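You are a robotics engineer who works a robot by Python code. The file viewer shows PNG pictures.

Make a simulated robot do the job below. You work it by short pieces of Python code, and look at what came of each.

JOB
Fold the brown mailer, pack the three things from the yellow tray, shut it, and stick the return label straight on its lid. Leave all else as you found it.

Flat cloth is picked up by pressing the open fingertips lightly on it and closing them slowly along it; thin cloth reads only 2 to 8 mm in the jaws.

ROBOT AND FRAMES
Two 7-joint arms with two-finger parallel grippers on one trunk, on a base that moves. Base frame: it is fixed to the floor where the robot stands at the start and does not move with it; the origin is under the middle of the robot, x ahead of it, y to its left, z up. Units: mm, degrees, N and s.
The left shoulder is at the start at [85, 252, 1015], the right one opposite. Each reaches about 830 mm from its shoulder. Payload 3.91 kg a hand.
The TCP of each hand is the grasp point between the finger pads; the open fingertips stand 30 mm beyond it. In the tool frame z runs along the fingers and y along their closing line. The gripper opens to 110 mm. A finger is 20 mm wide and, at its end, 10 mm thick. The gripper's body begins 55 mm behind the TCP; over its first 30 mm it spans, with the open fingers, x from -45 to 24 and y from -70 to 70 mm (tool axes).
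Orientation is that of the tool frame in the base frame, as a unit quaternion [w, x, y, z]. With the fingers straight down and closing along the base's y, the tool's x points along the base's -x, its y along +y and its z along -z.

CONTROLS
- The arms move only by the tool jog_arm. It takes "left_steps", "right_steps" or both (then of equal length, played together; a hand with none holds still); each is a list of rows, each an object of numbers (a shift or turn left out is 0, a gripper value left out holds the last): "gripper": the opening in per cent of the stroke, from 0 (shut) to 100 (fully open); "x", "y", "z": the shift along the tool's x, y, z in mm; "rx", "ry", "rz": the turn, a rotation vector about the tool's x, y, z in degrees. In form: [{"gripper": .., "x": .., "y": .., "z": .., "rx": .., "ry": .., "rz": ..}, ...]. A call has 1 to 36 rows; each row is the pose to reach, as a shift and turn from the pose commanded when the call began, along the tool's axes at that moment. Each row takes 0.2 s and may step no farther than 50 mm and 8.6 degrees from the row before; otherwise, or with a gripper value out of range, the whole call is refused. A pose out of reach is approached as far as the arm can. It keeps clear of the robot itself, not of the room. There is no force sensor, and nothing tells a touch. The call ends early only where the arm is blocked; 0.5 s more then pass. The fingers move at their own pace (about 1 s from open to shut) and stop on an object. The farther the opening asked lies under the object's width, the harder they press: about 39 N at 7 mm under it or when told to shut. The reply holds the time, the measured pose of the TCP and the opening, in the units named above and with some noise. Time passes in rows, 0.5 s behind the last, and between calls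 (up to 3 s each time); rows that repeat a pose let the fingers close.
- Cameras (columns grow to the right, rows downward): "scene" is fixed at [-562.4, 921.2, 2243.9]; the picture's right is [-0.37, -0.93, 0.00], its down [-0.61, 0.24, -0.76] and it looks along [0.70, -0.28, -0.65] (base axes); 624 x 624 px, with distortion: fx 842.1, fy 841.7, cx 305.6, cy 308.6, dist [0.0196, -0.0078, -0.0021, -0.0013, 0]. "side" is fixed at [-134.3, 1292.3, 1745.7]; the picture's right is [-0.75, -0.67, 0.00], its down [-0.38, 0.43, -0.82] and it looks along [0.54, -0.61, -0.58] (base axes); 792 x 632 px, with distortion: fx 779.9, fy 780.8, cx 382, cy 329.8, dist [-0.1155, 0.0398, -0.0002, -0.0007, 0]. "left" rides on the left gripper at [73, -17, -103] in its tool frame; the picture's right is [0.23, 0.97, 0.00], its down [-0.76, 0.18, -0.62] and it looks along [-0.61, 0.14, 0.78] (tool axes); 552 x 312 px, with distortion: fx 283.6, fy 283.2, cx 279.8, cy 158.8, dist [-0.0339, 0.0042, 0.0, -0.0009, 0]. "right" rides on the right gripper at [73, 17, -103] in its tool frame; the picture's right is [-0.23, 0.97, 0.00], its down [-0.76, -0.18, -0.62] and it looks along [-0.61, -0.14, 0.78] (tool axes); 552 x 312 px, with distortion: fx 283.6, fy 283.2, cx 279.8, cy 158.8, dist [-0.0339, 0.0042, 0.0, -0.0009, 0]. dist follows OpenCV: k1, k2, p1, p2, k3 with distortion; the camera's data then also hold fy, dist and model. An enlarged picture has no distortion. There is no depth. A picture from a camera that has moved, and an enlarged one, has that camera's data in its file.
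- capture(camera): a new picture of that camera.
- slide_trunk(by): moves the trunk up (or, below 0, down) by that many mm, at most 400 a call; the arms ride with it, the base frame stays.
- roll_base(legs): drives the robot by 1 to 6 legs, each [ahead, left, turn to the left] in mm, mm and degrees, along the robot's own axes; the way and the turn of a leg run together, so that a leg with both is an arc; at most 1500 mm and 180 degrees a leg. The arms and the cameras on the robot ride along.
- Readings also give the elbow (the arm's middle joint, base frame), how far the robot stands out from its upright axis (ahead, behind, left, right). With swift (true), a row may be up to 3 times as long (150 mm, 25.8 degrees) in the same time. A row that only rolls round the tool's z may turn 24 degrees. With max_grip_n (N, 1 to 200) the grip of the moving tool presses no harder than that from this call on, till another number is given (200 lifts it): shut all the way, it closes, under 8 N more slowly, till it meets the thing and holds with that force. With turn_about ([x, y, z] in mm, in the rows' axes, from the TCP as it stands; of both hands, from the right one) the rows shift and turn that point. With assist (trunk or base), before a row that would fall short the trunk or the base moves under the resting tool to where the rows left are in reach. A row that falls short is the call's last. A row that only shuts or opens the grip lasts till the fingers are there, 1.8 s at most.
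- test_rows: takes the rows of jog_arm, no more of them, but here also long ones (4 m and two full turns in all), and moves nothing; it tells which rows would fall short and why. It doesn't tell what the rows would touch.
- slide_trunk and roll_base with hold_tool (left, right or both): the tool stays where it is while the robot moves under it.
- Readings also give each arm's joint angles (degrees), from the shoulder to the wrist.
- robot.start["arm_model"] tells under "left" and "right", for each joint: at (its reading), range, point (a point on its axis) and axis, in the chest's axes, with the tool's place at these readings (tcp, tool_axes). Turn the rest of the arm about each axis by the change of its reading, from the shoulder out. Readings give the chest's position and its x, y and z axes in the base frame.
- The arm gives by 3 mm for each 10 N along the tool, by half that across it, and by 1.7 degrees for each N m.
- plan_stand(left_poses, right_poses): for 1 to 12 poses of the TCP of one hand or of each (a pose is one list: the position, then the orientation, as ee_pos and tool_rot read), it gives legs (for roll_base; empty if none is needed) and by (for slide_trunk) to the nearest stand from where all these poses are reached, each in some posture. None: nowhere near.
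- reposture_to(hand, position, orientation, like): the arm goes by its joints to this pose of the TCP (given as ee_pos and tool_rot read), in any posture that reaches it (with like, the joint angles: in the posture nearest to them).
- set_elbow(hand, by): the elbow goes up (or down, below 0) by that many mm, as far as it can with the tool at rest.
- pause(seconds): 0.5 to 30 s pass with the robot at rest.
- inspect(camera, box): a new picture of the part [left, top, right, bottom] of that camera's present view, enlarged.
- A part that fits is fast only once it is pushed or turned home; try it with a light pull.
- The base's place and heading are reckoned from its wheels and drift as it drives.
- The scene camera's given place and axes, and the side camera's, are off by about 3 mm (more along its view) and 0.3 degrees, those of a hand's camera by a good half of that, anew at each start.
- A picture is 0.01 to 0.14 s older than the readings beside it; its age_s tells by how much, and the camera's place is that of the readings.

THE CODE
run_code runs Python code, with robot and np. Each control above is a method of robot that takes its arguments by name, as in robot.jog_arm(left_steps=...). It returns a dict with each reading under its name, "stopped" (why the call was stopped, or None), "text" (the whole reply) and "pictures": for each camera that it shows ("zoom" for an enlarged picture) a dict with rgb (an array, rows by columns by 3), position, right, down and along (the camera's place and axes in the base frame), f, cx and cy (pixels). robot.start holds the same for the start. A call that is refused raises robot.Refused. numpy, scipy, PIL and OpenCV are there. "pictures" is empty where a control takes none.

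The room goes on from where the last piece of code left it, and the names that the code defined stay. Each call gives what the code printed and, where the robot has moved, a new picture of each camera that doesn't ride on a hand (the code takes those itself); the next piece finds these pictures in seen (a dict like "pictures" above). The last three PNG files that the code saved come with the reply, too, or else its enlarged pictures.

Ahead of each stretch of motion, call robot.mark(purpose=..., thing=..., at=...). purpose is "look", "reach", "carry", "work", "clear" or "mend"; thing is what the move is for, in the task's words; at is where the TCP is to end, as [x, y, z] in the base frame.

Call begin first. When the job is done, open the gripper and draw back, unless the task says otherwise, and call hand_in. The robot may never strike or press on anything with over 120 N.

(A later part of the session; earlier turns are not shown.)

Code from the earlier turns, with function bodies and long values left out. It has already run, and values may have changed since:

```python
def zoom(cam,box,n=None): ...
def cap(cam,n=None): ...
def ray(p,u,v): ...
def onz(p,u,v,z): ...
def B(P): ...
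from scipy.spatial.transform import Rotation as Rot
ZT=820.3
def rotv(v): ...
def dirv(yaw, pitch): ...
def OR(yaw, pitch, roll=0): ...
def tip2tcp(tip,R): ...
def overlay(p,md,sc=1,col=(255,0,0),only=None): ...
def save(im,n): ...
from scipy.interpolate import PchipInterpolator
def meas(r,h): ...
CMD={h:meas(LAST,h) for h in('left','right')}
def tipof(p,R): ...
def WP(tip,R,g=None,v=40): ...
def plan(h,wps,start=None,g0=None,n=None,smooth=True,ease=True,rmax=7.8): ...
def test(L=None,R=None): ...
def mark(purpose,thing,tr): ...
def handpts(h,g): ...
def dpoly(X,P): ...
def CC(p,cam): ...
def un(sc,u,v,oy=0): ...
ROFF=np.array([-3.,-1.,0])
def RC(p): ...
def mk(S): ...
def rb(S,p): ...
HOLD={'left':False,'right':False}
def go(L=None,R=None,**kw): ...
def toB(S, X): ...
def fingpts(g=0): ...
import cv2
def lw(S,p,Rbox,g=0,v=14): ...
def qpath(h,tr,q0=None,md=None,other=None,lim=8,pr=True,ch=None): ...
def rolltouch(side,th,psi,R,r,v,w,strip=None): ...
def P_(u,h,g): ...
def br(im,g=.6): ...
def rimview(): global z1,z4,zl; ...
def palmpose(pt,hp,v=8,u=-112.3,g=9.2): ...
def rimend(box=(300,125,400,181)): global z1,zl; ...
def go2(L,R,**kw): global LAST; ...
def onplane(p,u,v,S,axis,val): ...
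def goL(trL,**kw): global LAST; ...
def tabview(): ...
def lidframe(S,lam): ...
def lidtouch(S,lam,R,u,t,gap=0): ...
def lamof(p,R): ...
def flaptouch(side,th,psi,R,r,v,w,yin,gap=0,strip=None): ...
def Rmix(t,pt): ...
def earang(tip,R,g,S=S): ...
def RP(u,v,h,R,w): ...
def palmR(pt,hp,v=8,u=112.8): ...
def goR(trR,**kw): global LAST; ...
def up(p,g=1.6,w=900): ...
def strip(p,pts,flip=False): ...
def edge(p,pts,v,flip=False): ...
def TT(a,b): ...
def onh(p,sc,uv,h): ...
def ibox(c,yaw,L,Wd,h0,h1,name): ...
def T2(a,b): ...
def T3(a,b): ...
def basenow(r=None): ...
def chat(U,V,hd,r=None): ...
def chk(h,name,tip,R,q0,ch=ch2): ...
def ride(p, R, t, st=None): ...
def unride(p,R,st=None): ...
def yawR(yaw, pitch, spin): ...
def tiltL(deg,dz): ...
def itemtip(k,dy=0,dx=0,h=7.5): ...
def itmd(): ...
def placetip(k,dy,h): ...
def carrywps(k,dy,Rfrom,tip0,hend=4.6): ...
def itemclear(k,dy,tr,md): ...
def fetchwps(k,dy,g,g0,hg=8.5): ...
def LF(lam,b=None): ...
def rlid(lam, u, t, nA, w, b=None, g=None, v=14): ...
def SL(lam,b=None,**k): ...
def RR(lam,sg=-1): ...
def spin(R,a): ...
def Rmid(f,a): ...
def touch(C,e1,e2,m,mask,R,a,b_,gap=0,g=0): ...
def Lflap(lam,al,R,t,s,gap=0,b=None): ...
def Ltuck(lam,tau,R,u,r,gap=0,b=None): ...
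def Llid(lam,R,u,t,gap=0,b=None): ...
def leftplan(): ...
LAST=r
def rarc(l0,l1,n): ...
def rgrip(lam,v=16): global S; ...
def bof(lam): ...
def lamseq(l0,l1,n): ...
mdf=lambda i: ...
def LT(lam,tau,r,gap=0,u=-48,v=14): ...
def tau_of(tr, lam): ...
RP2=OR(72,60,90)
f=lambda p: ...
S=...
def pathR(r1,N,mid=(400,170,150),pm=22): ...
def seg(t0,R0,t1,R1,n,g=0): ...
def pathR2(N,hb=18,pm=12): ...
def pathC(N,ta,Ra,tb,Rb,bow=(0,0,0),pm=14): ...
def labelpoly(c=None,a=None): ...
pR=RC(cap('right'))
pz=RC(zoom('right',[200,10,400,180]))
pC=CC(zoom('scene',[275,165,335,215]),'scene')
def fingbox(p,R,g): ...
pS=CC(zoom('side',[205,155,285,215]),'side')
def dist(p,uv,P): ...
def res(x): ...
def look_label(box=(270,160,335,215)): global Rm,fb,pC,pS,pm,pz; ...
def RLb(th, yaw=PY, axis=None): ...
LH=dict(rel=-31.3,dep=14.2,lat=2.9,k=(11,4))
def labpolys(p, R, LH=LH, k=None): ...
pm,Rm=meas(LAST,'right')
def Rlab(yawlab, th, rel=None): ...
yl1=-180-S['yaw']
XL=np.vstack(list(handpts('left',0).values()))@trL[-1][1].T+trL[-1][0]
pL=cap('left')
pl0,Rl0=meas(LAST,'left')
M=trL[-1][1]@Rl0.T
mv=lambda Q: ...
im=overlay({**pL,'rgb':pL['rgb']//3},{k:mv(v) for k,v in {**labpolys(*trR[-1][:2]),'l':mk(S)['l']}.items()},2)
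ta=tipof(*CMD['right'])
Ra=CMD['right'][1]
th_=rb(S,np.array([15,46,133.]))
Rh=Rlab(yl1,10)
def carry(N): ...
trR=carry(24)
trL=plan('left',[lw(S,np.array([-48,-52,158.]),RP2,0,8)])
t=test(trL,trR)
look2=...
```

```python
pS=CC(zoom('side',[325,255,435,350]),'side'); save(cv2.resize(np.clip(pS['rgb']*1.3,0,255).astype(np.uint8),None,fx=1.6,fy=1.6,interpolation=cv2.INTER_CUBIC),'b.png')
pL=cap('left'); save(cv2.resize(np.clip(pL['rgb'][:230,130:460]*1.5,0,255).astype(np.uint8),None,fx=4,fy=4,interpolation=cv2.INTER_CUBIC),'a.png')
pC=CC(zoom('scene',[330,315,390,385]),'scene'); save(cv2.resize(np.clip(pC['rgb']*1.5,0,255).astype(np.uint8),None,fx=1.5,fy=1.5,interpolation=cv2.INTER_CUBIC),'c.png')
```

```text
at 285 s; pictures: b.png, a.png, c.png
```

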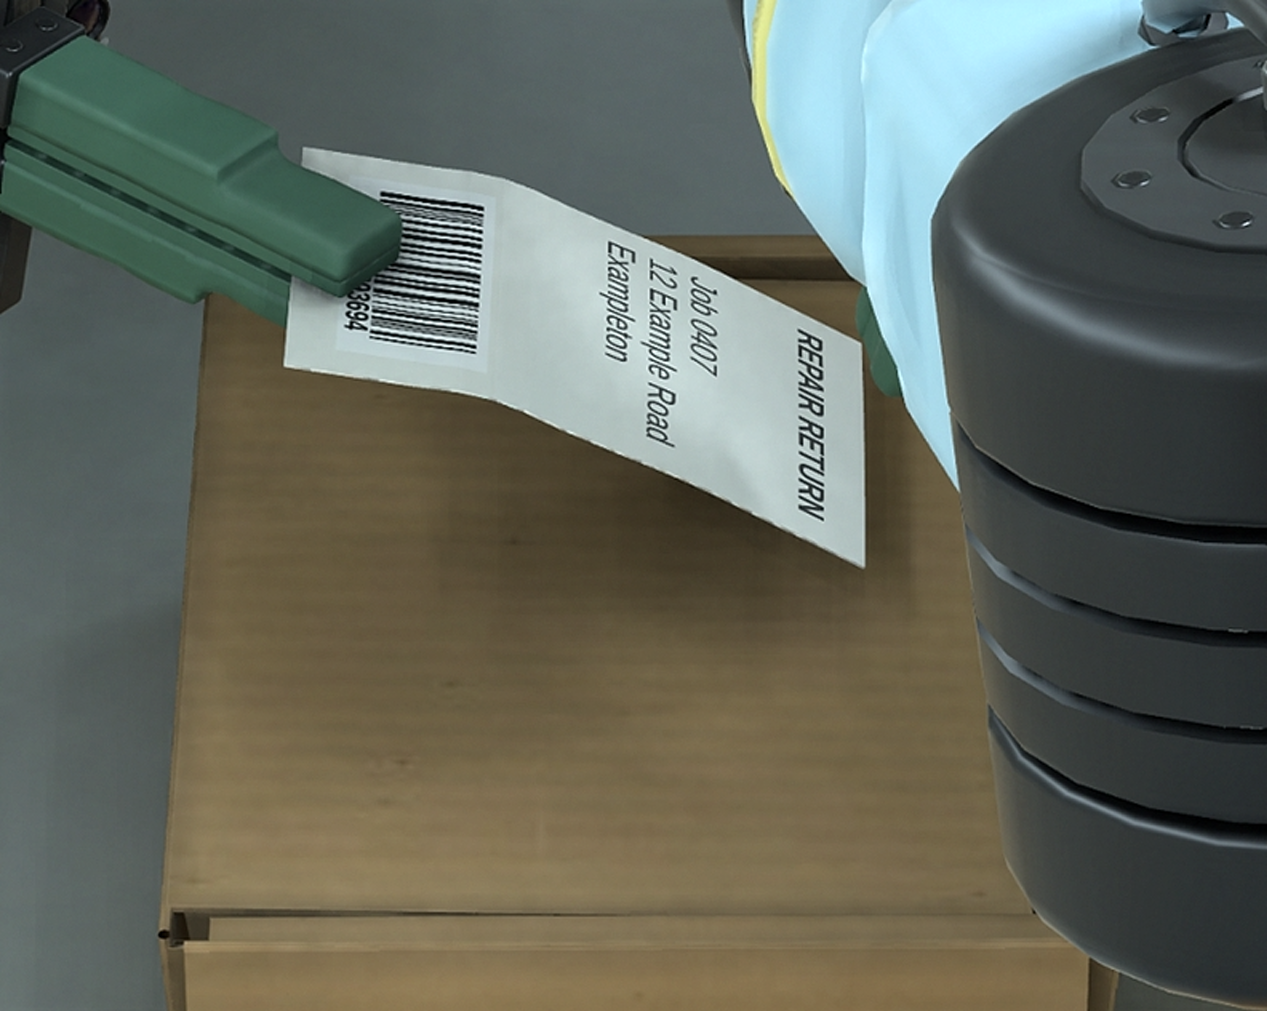

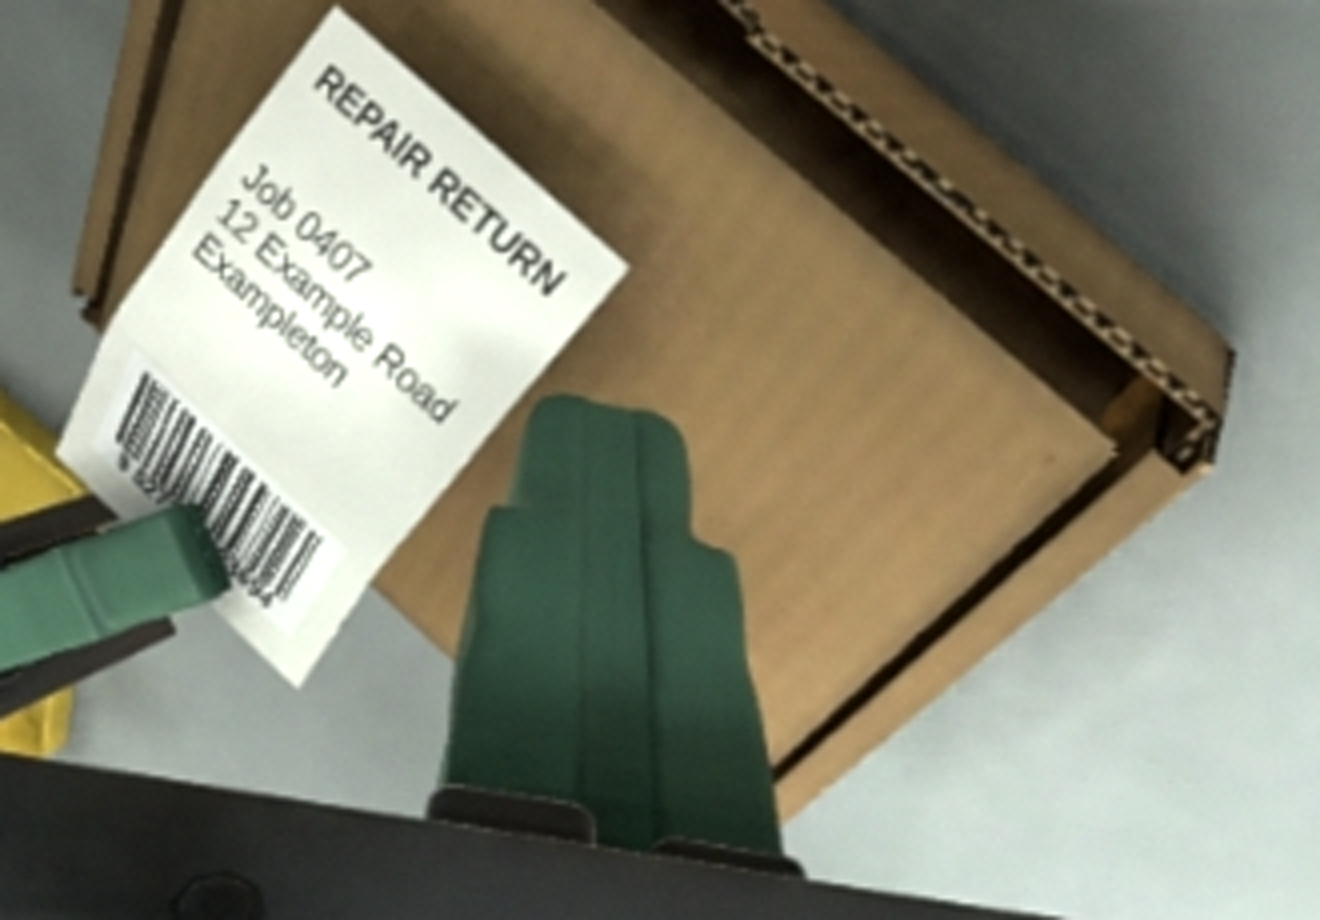

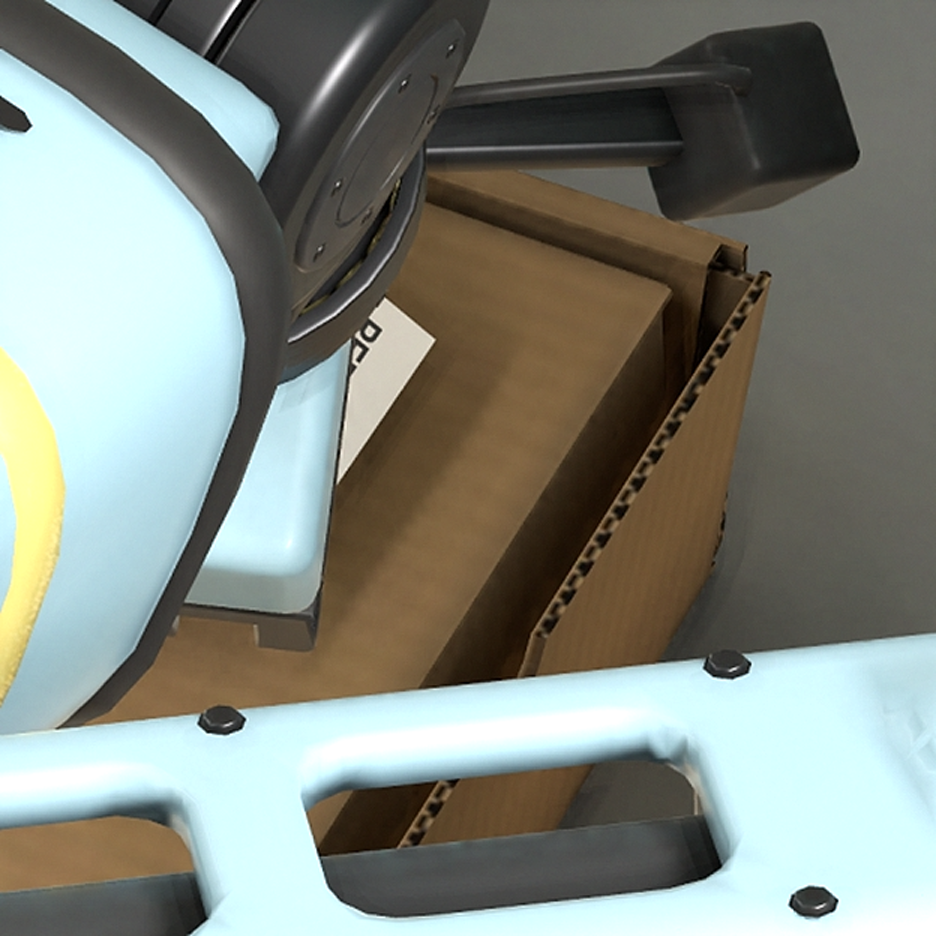

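```python
uL=lambda u,v:((u+.5)/4-.5+130,(v+.5)/4-.5); uS=lambda u,v:un(1.6,u,v); uC=lambda u,v:un(1.5,u,v)
def tri2(*obs):
    A=np.zeros((3,3)); b=np.zeros(3)
    for p,uv in obs:
        o,d=ray(p,*uv); M=np.eye(3)-np.outer(d,d); A+=M; b+=M@o
    X=np.linalg.solve(A,b); return B(X)-[0,0,ZT],[round(float(np.linalg.norm(dist(p,uv,B(X)))),1) for p,uv in obs]
c={'h+':((55,455),(303,148)),'h-':((299,688),(284,367)),'f+':((337,5),(862,343)),'f-':((631,268),(865,568))}
for k,(a,b_) in c.items():
    X,e=tri2((pL,uL(*a)),(pS,uS(*b_))); print(k,X.round(1),e,toB(S,X).round(1))
print('f+ 3 cams',tri2((pL,uL(337,5)),(pS,uS(862,343)),(pC,uC(436,340))))
hp=lambda p,uv,h:B(onz(p,*uv,ZT+h))-[0,0,ZT]
ang=lambda a,b:np.degrees(np.arctan2((b-a)[1],(b-a)[0]))
def line(nm,p,a,b,h,off=0):
    A_,B_=hp(p,a,h),hp(p,b,h); print(nm,toB(S,A_).round(1),toB(S,B_).round(1),'len',np.linalg.norm(A_-B_).round(1),'yaw',(ang(A_,B_)-off).round(2))
line('side hinge',pS,uS(170,905),uS(205,300),79)
line('side left wall',pS,uS(1085,951),uS(186,946),79,90)
line('side label held',pS,uS(284,367),uS(303,148),134)
line('side label free',pS,uS(865,568),uS(862,343),92)
line('left lid front',pL,uL(1115,445),uL(595,0),78)
line('left lid left',pL,uL(1115,455),uL(775,775),79,90)
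line('left hinge',pL,uL(450,660),uL(97,322),79)
line('left label held',pL,uL(299,688),uL(55,455),134)
line('left label free',pL,uL(631,268),uL(337,5),92)
line('scene lid front',pC,uC(322,850),uC(668,287),78)
print({k:(toB(S,v-[0,0,ZT])).round(1) for k,v in labpolys(pm-ROFF,Rm).items()})
```

```text
h+ [ 85.7  90.1 135.5] [0.6, 0.6] [[ 56.5  59.4 135.5]]
h- [ 10.2  96.3 135.2] [0.8, 0.8] [[-19.3  60.1 135.2]]
f+ [ 76.1 -14.   93.9] [0.8, 0.8] [[ 54.5 -45.1  93.9]]
f- [ 0.8 -7.3 93.5] [0.6, 0.6] [[-21.1 -44.   93.5]]
f+ 3 cams (array([ 76.87, -14.24,  93.88]), [1.2, 0.8, 1.2])
side hinge [[-103.6   78.8   79. ]] [[95.8 81.4 79. ]] len 199.4 yaw -3.47
side left wall [[-117.9  -79.4   79. ]] [[-115.7   75.5   79. ]] len 154.9 yaw -5.0
side label held [[-16.   60.6 134. ]] [[ 60.3  59.7 134. ]] len 76.3 yaw -4.83
side label free [[-18.1 -43.5  92. ]] [[ 58.7 -44.7  92. ]] len 76.7 yaw -5.03
left lid front [[-106.2  -72.1   78. ]] [[ 15.2 -71.8  78. ]] len 121.4 yaw -4.07
left lid left [[-107.4  -71.1   79. ]] [[-109.9   34.4   79. ]] len 105.5 yaw -2.8
left hinge [[-30.9  81.3  79. ]] [[103.7  78.9  79. ]] len 134.7 yaw -5.21
left label held [[-19.4  60.6 134. ]] [[ 57.1  60.6 134. ]] len 76.5 yaw -4.25
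left label free [[-20.9 -43.9  92. ]] [[ 55.2 -44.9  92. ]] len 76.1 yaw -4.98
scene lid front [[-50.5 -72.7  78. ]] [[103.6 -70.5  78. ]] len 154.1 yaw -3.37
{'L0': array([[ 56.8,  58.8, 132.2],
       [-19.2,  59.1, 132.1],
       [-19.3,  21.4, 125.5],
       [ 56.7,  21. , 125.5]]), 'L1': array([[ 56.7,  21. , 125.5],
       [-19.3,  21.4, 125.5],
       [-19.5, -14.2, 111.1],
       [ 56.5, -14.5, 111.2]]), 'L2': array([[ 56.5, -14.5, 111.2],
       [-19.5, -14.2, 111.1],
       [-19.6, -48.3,  93.8],
       [ 56.4, -48.7,  93.9]])}
at 285 s; pictures: none, as the robot has not moved
```

```python
tc=tipof(*CMD['right']); tcb=toB(S,tc-ROFF)[0]; print('cmd tip box',tcb.round(1))
# real tip now (from the triangulated label): u 15.7, v 45.8 ; commanded-to-real offset in the box plane
off=np.array([tcb[0]-15.7,tcb[1]-45.8,0]); print(off)
yl2=yl1-0.9
def lay(z1,th,vf=-53.5,extra=0):
    sp=np.sqrt(76.6**2-z1**2)-np.interp(z1,[8,20,35],[.3,.3,1.2]); 
    p=np.array([14.6,vf+sp+24.1*np.cos(np.radians(th)),80.4+z1+24.1*np.sin(np.radians(th))+extra])+off
    return WP(rb(S,p),Rlab(yl2,th),0,7)
wps=[lay(37,10,extra=1),lay(28,11,extra=1.5),lay(18,13,extra=2),lay(9,15,extra=2.5)]
trR=plan('right',wps); print(len(trR))
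qpath('right',trR,md=mk(S),lim=20,other=(*CMD['left'],0))
t=test(None,trR)
if 'every row' in t['text']:
    mark('carry','return label',trR); r=go(None,trR); LH['k']=(0,-14); look2((325,255,435,350),(300,290,400,400))
```

```text
cmd tip box [ 15.  46. 133.]
[-0.7  0.2  0. ]
7
0 [ 40.  75. 131.] [ 77.  34. -83.  73. -31.  94. -22.]  [ 365.   35. 1079.] {} {}
1 [ 39.  70. 126.] [ 77.  34. -83.  73. -31.  93. -22.]  [ 364.   34. 1077.] {} {}
2 [ 39.  70. 121.] [ 77.  33. -83.  73. -32.  94. -23.]  [ 362.   34. 1075.] {} {}
3 [ 39.  73. 115.] [ 77.  33. -84.  71. -32.  94. -24.]  [ 358.   35. 1073.] {} {}
4 [ 39.  76. 109.] [ 77.  32. -84.  70. -33.  94. -25.]  [ 356.   35. 1073.] {} {}
5 [ 39.  78. 102.] [ 77.  32. -84.  70. -35.  94. -27.]  [ 355.   36. 1073.] {'fing-b': 16, 'fing-l': 14} {}
6 [39. 79. 98.] [ 77.  32. -84.  70. -35.  93. -27.]  [ 355.   36. 1073.] {'fing-b': 13, 'fing-l': 11} {}
every row is in reach
left tip [-29.1 -14.7 156.6] ypr [76.5 59.9 90.1] meas-cmd [-2.4 -1.3 -1.4] [ 0.1 -0.  -0.3] open 0.3 q [ 107.   30. -101.  136.   69.  -55.  117.] elb [-440.  -26. 1213.]
right tip [39.3 78.  95.3] ypr [-144.5   12.8   82.4] meas-cmd [ 0.1 -0.6 -2.8] [-0.1 -0.3 -0.1] open 0.1 q [ 76.  32. -84.  69. -36.  93. -27.] elb [ 354.   36. 1074.]
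t 287.2 stopped None chest [ -10. -292. 1224.]
at 287 s; pictures: scene, side, a.png, b.png, c.png
```

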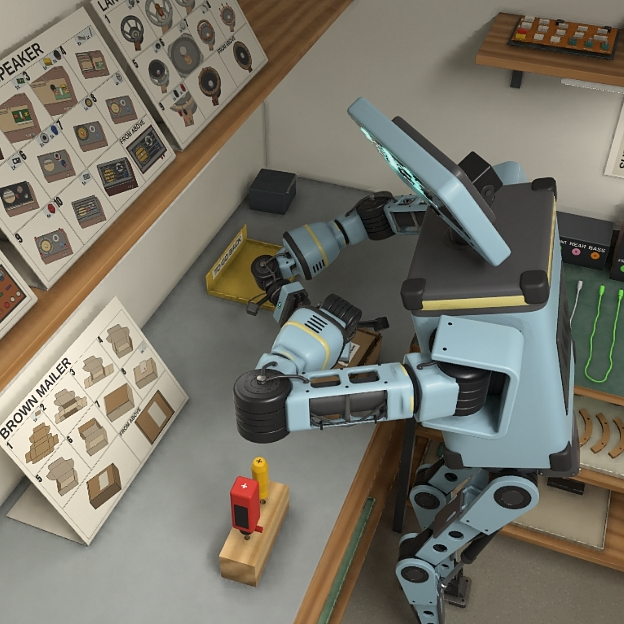

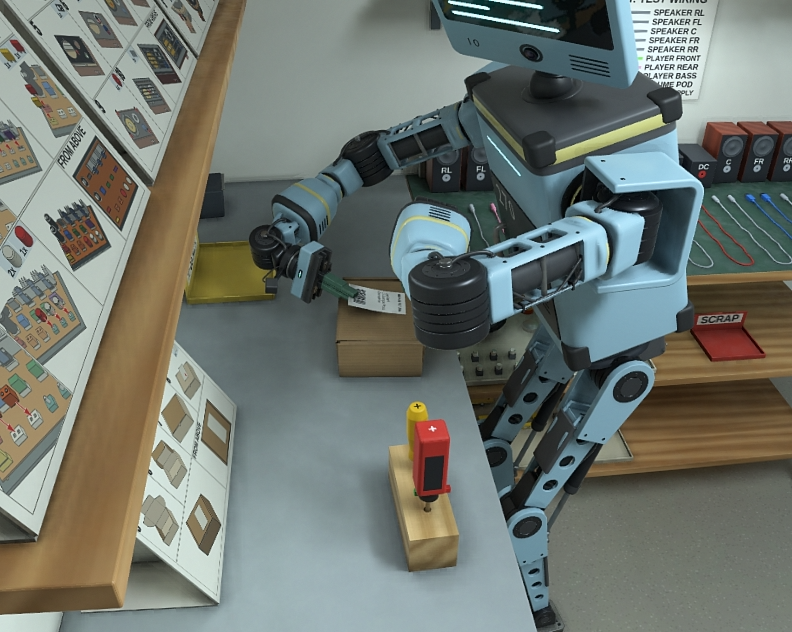

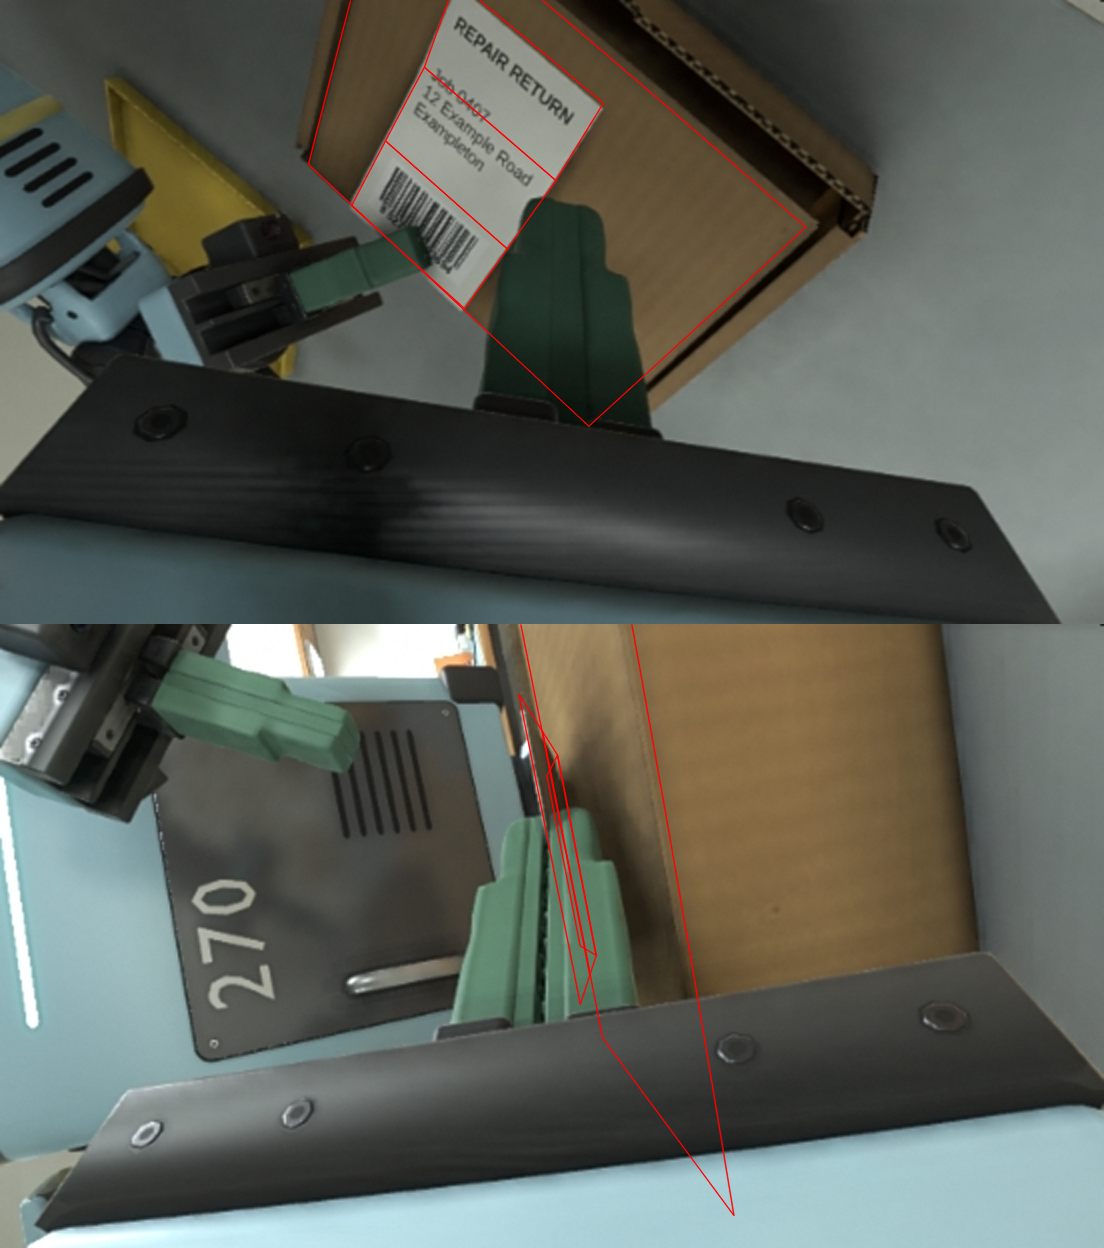

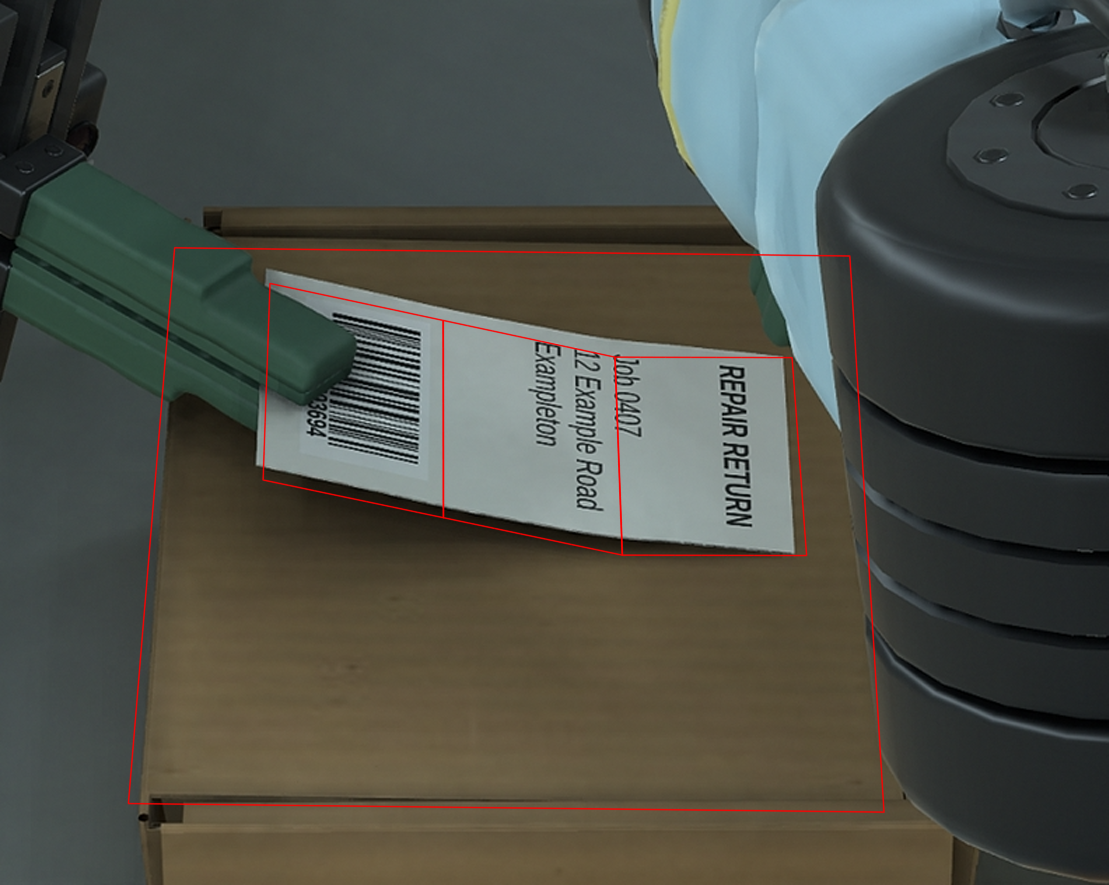

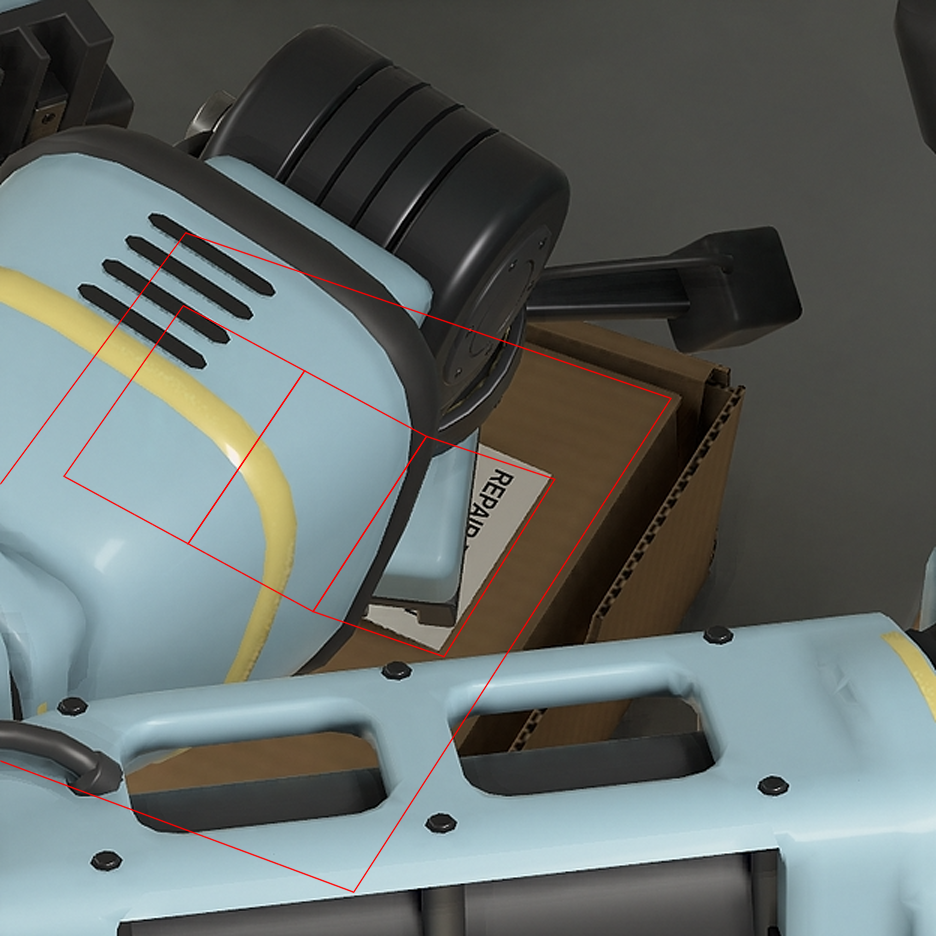

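```python
s14=lambda u,v:un(1.4,u,v); c15=lambda u,v:un(1.5,u,v)
line('side label free',pS,s14(795,553),s14(783,356),78.5)
line('side label held',pS,s14(256,465),s14(267,269),101)
line('side hinge',pS,s14(148,790),s14(169,405),79)
line('scene label free',pC,c15(439,651),c15(551,473),78.5)
line('scene lid front',pC,c15(462,752),c15(678,400),78)
save(cv2.resize(np.clip(pL['rgb'][:230,130:460]*1.5,0,255).astype(np.uint8),None,fx=4,fy=4,interpolation=cv2.INTER_CUBIC),'a.png')
Sp=dict(S)
def Lp(u,v,h,vv=14): return lw(S,np.array([u,v,h]),RP2,0,vv)
X=fingpts(0)@RP2.T; i=np.argmin(X[:,2]); print('lowest finger point',X[i].round(1), X[X[:,2]<X[i,2]+.3].mean(0).round(1))
```

```text
side label free [[-18.8 -51.6  78.5]] [[ 57.4 -51.   78.5]] len 76.3 yaw -3.75
side label held [[-19.2  59.8 101. ]] [[ 57.4  60.1 101. ]] len 76.6 yaw -3.99
side hinge [[-103.   79.   79.]] [[37.8 81.1 79. ]] len 140.8 yaw -3.36
scene label free [[-18.4 -52.2  78.5]] [[ 58.4 -51.1  78.5]] len 76.8 yaw -3.44
scene lid front [[-49.6 -72.9  78. ]] [[101.7 -70.6  78. ]] len 151.2 yaw -3.34
lowest finger point [-11.2   6.3  -3.9] [-8.3 -2.7 -3.9]
at 287 s; pictures: a.png
```

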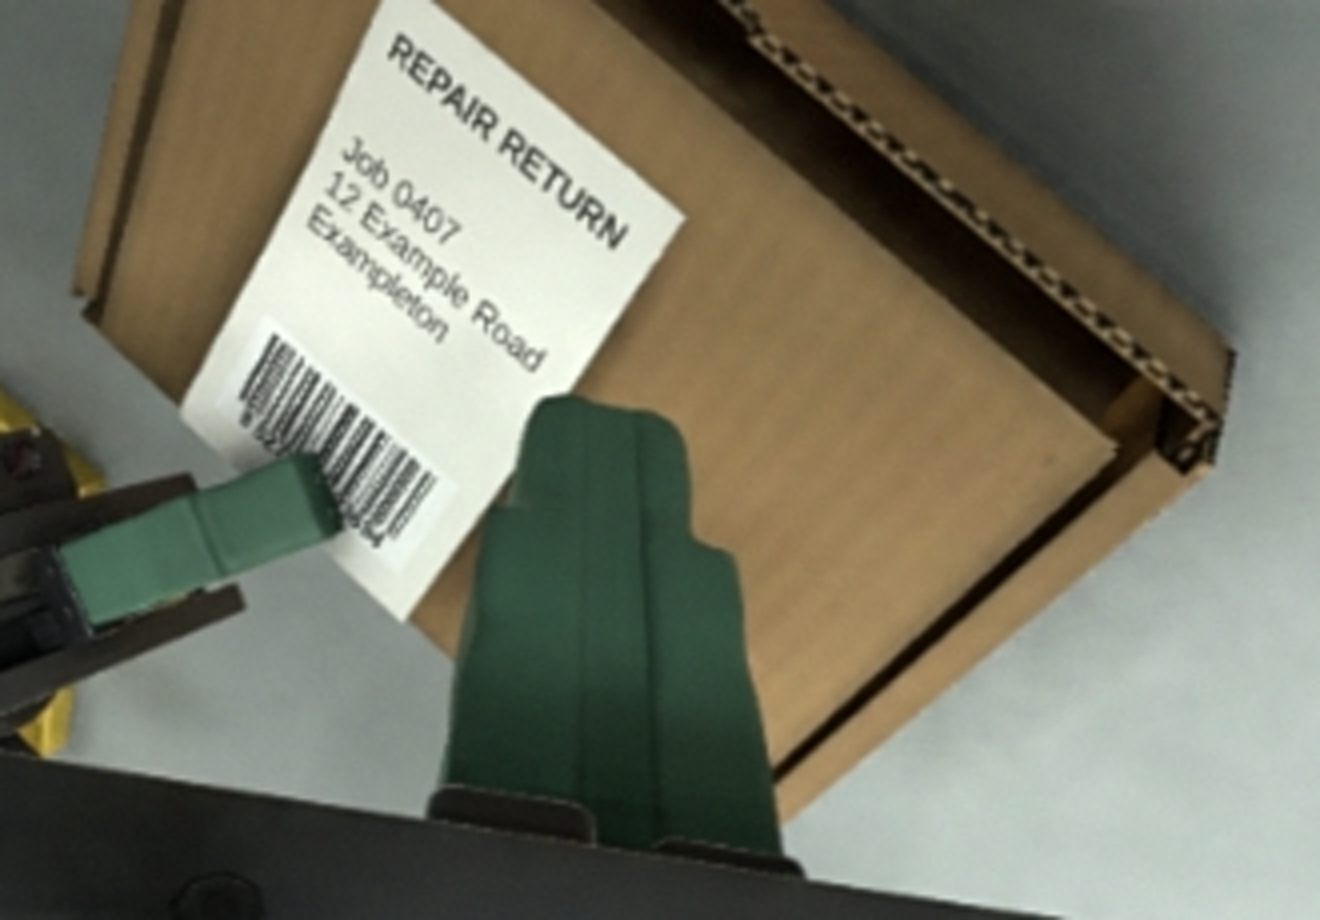

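```python
S=dict(S,yaw=-4.2)
trL=plan('left',[Lp(5,-36,125,26),Lp(27,-29.5,95,18),Lp(29,-29,85,7),Lp(29,-29,79.8,3.5)]); n=len(trL); print(n)
tc=tipof(*CMD['right']); Rc_=CMD['right'][1]
dz=np.interp(np.arange(n),[n-5,n-2],[0,1]); trR=[(tip2tcp(tc+d*np.array([0,-.4,-2.8]),Rc_),Rc_,0.) for d in dz]
qpath('left',trL,md=mk(S),other=trR)
t=test(trL,trR)
if 'every row' in t['text']:
    mark('work','return label',trL); r=go(trL,trR); LH['k']=(3,-18); look2((325,255,435,350),(300,290,400,400))
```

```text
9
0 [-14. -11. 152.] [ 106.   27. -101.  133.   67.  -55.  119.]  [-425.  -14. 1208.] {} {}
1 [  8.  -6. 140.] [ 104.   22. -102.  130.   65.  -55.  120.]  [-402.   -3. 1198.] {} {}
2 [ 25.  -2. 127.] [ 102.   19. -102.  127.   63.  -55.  121.]  [-384.    4. 1188.] {} {}
3 [ 39.   1. 113.] [ 101.   17. -103.  124.   62.  -55.  121.]  [-370.    8. 1178.] {} {}
4 [48.  3. 99.] [  99.   15. -104.  122.   60.  -54.  122.]  [-360.   10. 1168.] {} {}
5 [51.  4. 90.] [  98.   14. -105.  121.   59.  -54.  122.]  [-357.   10. 1162.] {} {}
6 [52.  4. 85.] [  97.   14. -105.  120.   58.  -53.  122.]  [-356.    9. 1158.] {'fing-l': 4} {}
7 [52.  4. 81.] [  97.   14. -105.  120.   57.  -53.  122.]  [-355.    9. 1156.] {'fing-l': 1} {}
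8 [52.  4. 80.] [  97.   14. -106.  120.   57.  -53.  122.]  [-355.    9. 1155.] {'fing-l': 0} {}
every row is in reach
left tip [50.6  4.2 80. ] ypr [76.2 60.  90.5] meas-cmd [-1.2  0.2  0.2] [ 0.2  0.  -0.4] open 0.3 q [  96.   14. -105.  120.   57.  -54.  121.] elb [-358.    4. 1154.]
right tip [40.8 77.6 92.1] ypr [-144.5   12.8   82.4] meas-cmd [ 1.6 -0.6 -3.2] [-0.1 -0.3 -0.1] open 0.1 q [ 76.  32. -84.  69. -36.  93. -28.] elb [ 353.   33. 1071.]
t 289.1 stopped None chest [ -10. -293. 1225.]
at 289 s; pictures: scene, side, a.png, b.png, c.png
```

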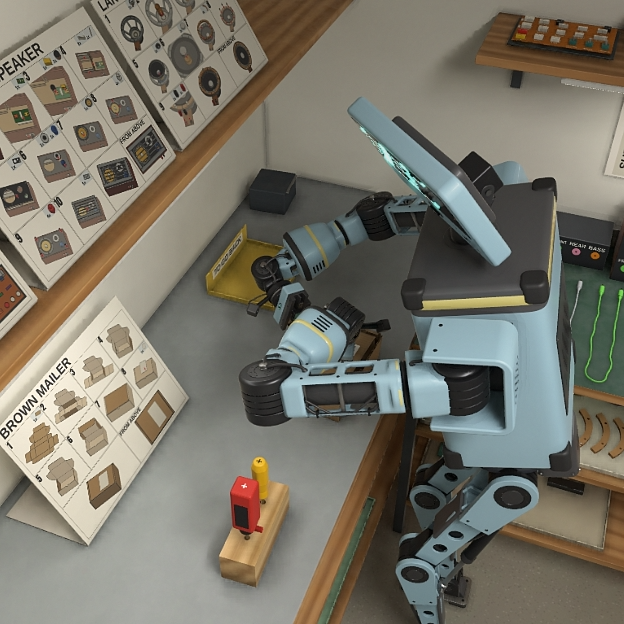

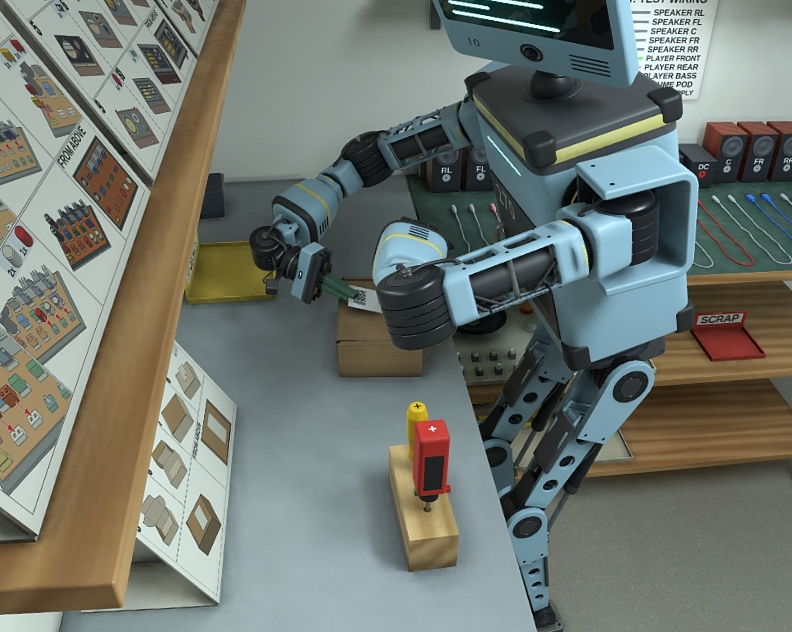

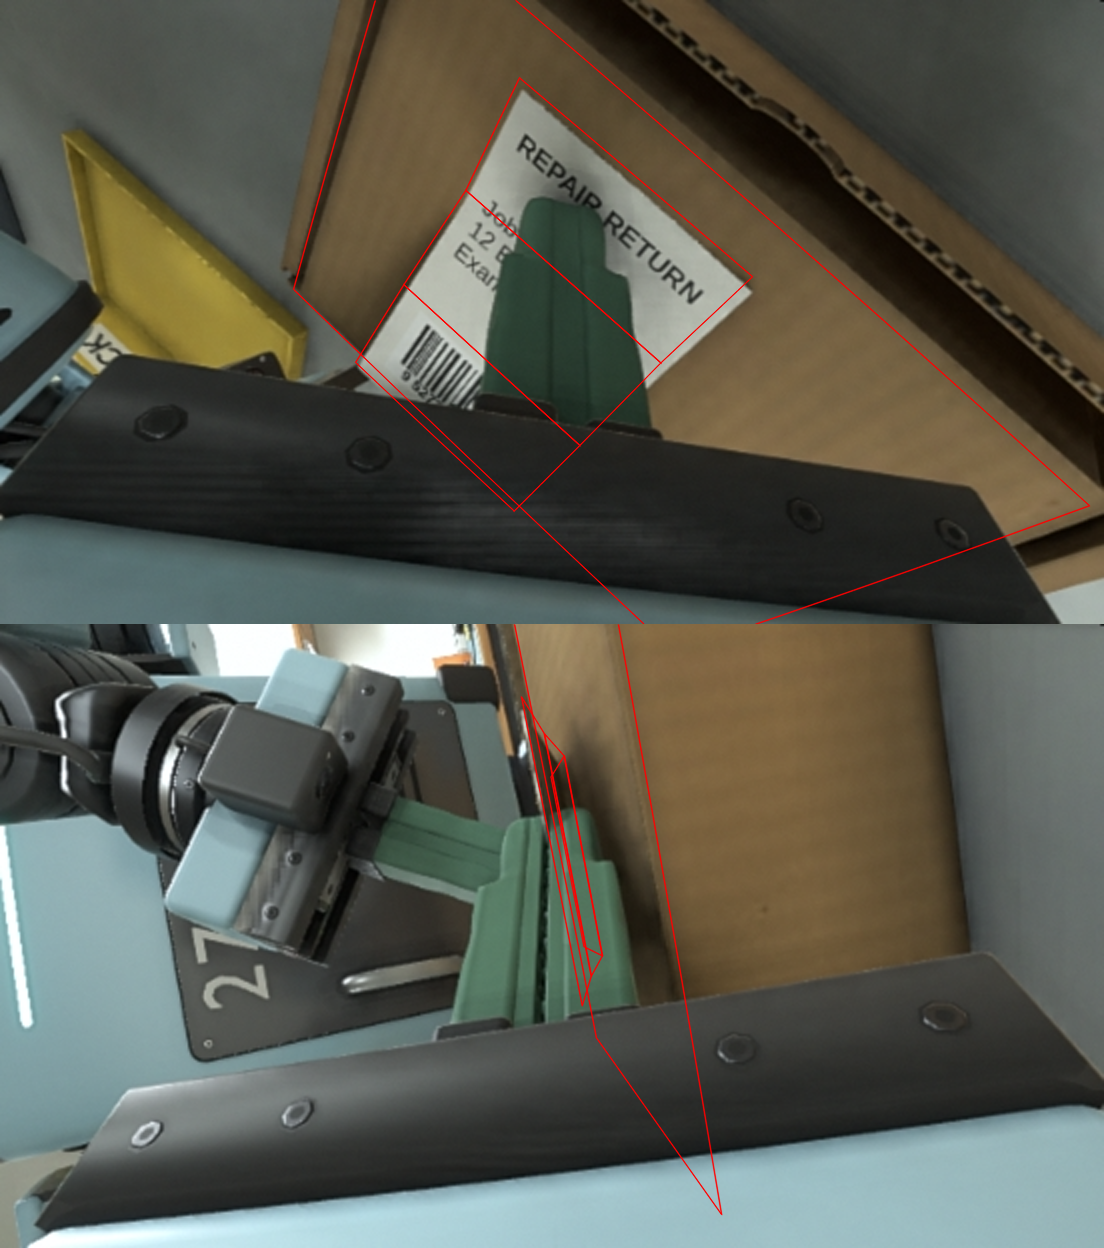

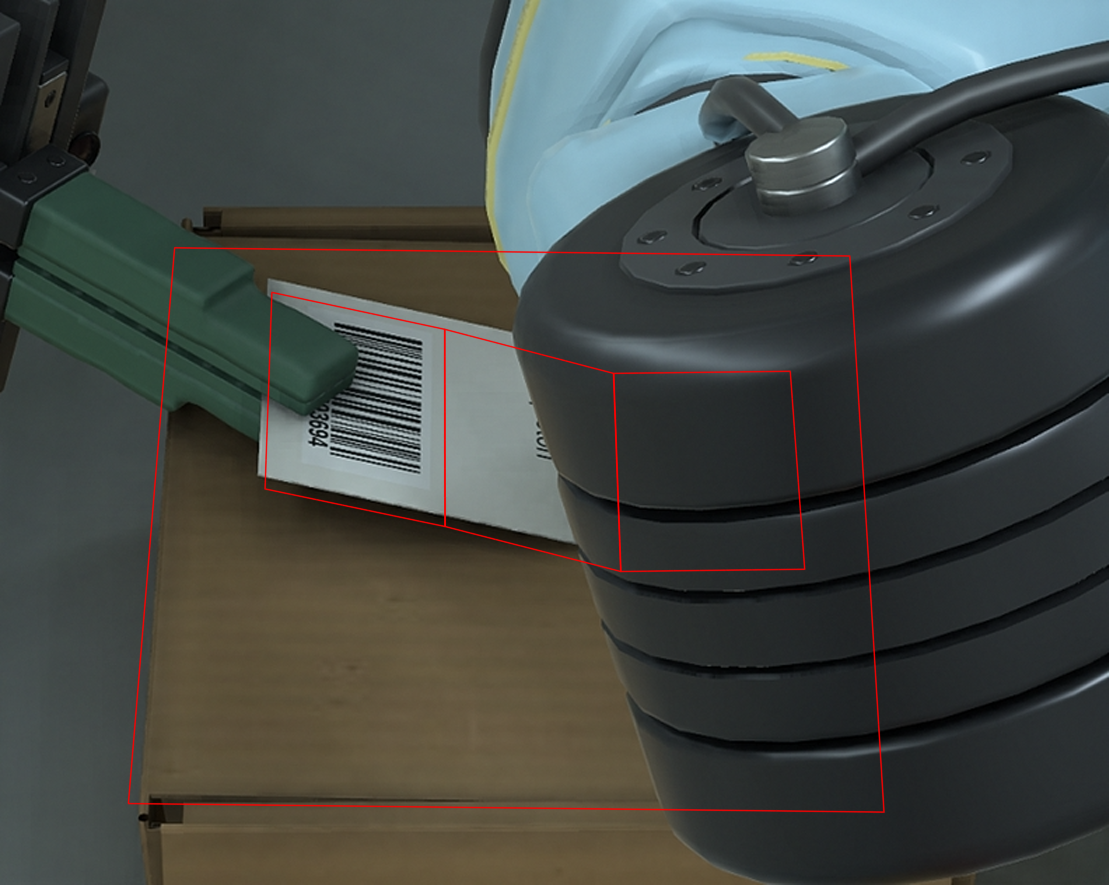

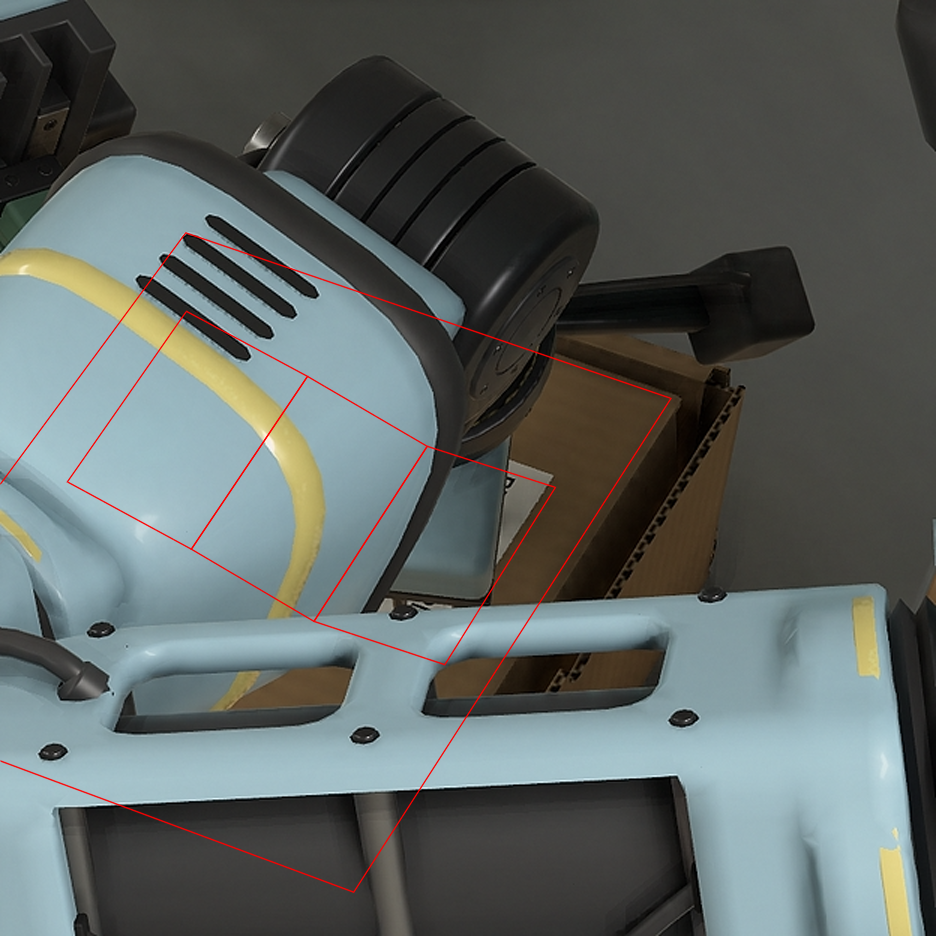

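```python
tc=tipof(*CMD['right']); Rc_=CMD['right'][1]; zb=-Rc_[:,2]; upv=-Rc_[:,1]
t1=tc+3.3*upv
trR=[(tip2tcp(tc+1.6*upv,Rc_),Rc_,4.),(tip2tcp(t1,Rc_),Rc_,7.5),(tip2tcp(t1,Rc_),Rc_,7.5)]
Rr1=OR(-135,14,86)
trR+=plan('right',[WP(t1+18*zb,Rc_,7.5,7),WP(t1+36*zb+[0,0,2],Rc_,7.5,12),WP(t1+np.array([70,50,42]),Rr1,30,22)],start=trR[-1][:2],g0=7.5)
trL=[Lp(29,-29,78.7)[:3],Lp(29,-29,77.8)[:3]]
qpath('right',trR,md=mk(S),other=trL[-1])
t=test(trL,trR)
if 'every row' in t['text']:
    mark('clear','return label',trR); r=go(trL,trR); HOLD['right']=False
    def look3(sb=(325,255,435,350),cb=(300,290,400,400)):
        global pL,pR,pS,pC
        pL=cap('left'); pR=RC(cap('right')); pS=CC(zoom('side',list(sb)),'side'); pC=CC(zoom('scene',list(cb)),'scene')
        z=lambda p,s:cv2.resize(np.clip(p['rgb']*1.25,0,255).astype(np.uint8),None,fx=s,fy=s,interpolation=cv2.INTER_CUBIC)
        save(np.vstack([z(pL,2),z(pR,2)]),'a.png'); save(z(pS,1.4),'b.png'); save(z(pC,1.5),'c.png')
    look3()
```

```text
0 [39. 78. 97.] [ 76.  32. -84.  70. -36.  93. -27.]  [ 355.   35. 1071.] {'fing-l': 7} {}
1 [39. 77. 99.] [ 76.  32. -84.  70. -36.  93. -27.]  [ 356.   35. 1072.] {'fing-l': 7} {}
2 [39. 77. 99.] [ 76.  32. -84.  70. -36.  93. -27.]  [ 356.   35. 1072.] {'fing-l': 7} {}
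3 [40. 79. 99.] [ 76.  32. -84.  70. -36.  93. -27.]  [ 356.   35. 1072.] {'fing-l': 7} {}
4 [ 44.  84. 100.] [ 77.  32. -84.  68. -35.  94. -27.]  [ 355.   36. 1074.] {} {}
5 [ 48.  89. 102.] [ 77.  32. -83.  67. -35.  96. -28.]  [ 354.   37. 1075.] {} {}
6 [ 52.  96. 104.] [ 77.  32. -83.  65. -35.  97. -28.]  [ 352.   39. 1077.] {} {}
7 [ 58. 105. 108.] [ 78.  31. -83.  63. -35.  99. -29.]  [ 350.   41. 1080.] {} {}
8 [ 68. 112. 114.] [ 79.  33. -83.  64. -34.  98. -27.]  [ 361.   39. 1085.] {} {}
9 [ 82. 119. 123.] [ 79.  37. -82.  66. -33.  97. -25.]  [ 378.   34. 1091.] {} {}
10 [ 99. 125. 134.] [ 79.  40. -82.  69. -32.  95. -23.]  [ 397.   27. 1099.] {} {}
11 [109. 127. 141.] [ 80.  42. -81.  70. -31.  95. -21.]  [ 407.   23. 1104.] {} {}
every row is in reach
left tip [50.6  4.  79.7] ypr [76.2 60.  90.5] meas-cmd [-1.2  0.1  1.9] [ 0.2  0.  -0.4] open 0.3 q [  96.   14. -105.  120.   57.  -54.  121.] elb [-358.    6. 1151.]
right tip [109.9 125.8 139.1] ypr [-134.8   14.    85.8] meas-cmd [ 0.9 -1.6 -1.4] [ 0.2  0.1 -0.2] open 33.4 q [ 80.  42. -82.  70. -31.  95. -22.] elb [ 407.   23. 1105.]
t 292.0 stopped None chest [ -10. -292. 1224.]
at 292 s; pictures: scene, side, a.png, b.png, c.png
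```

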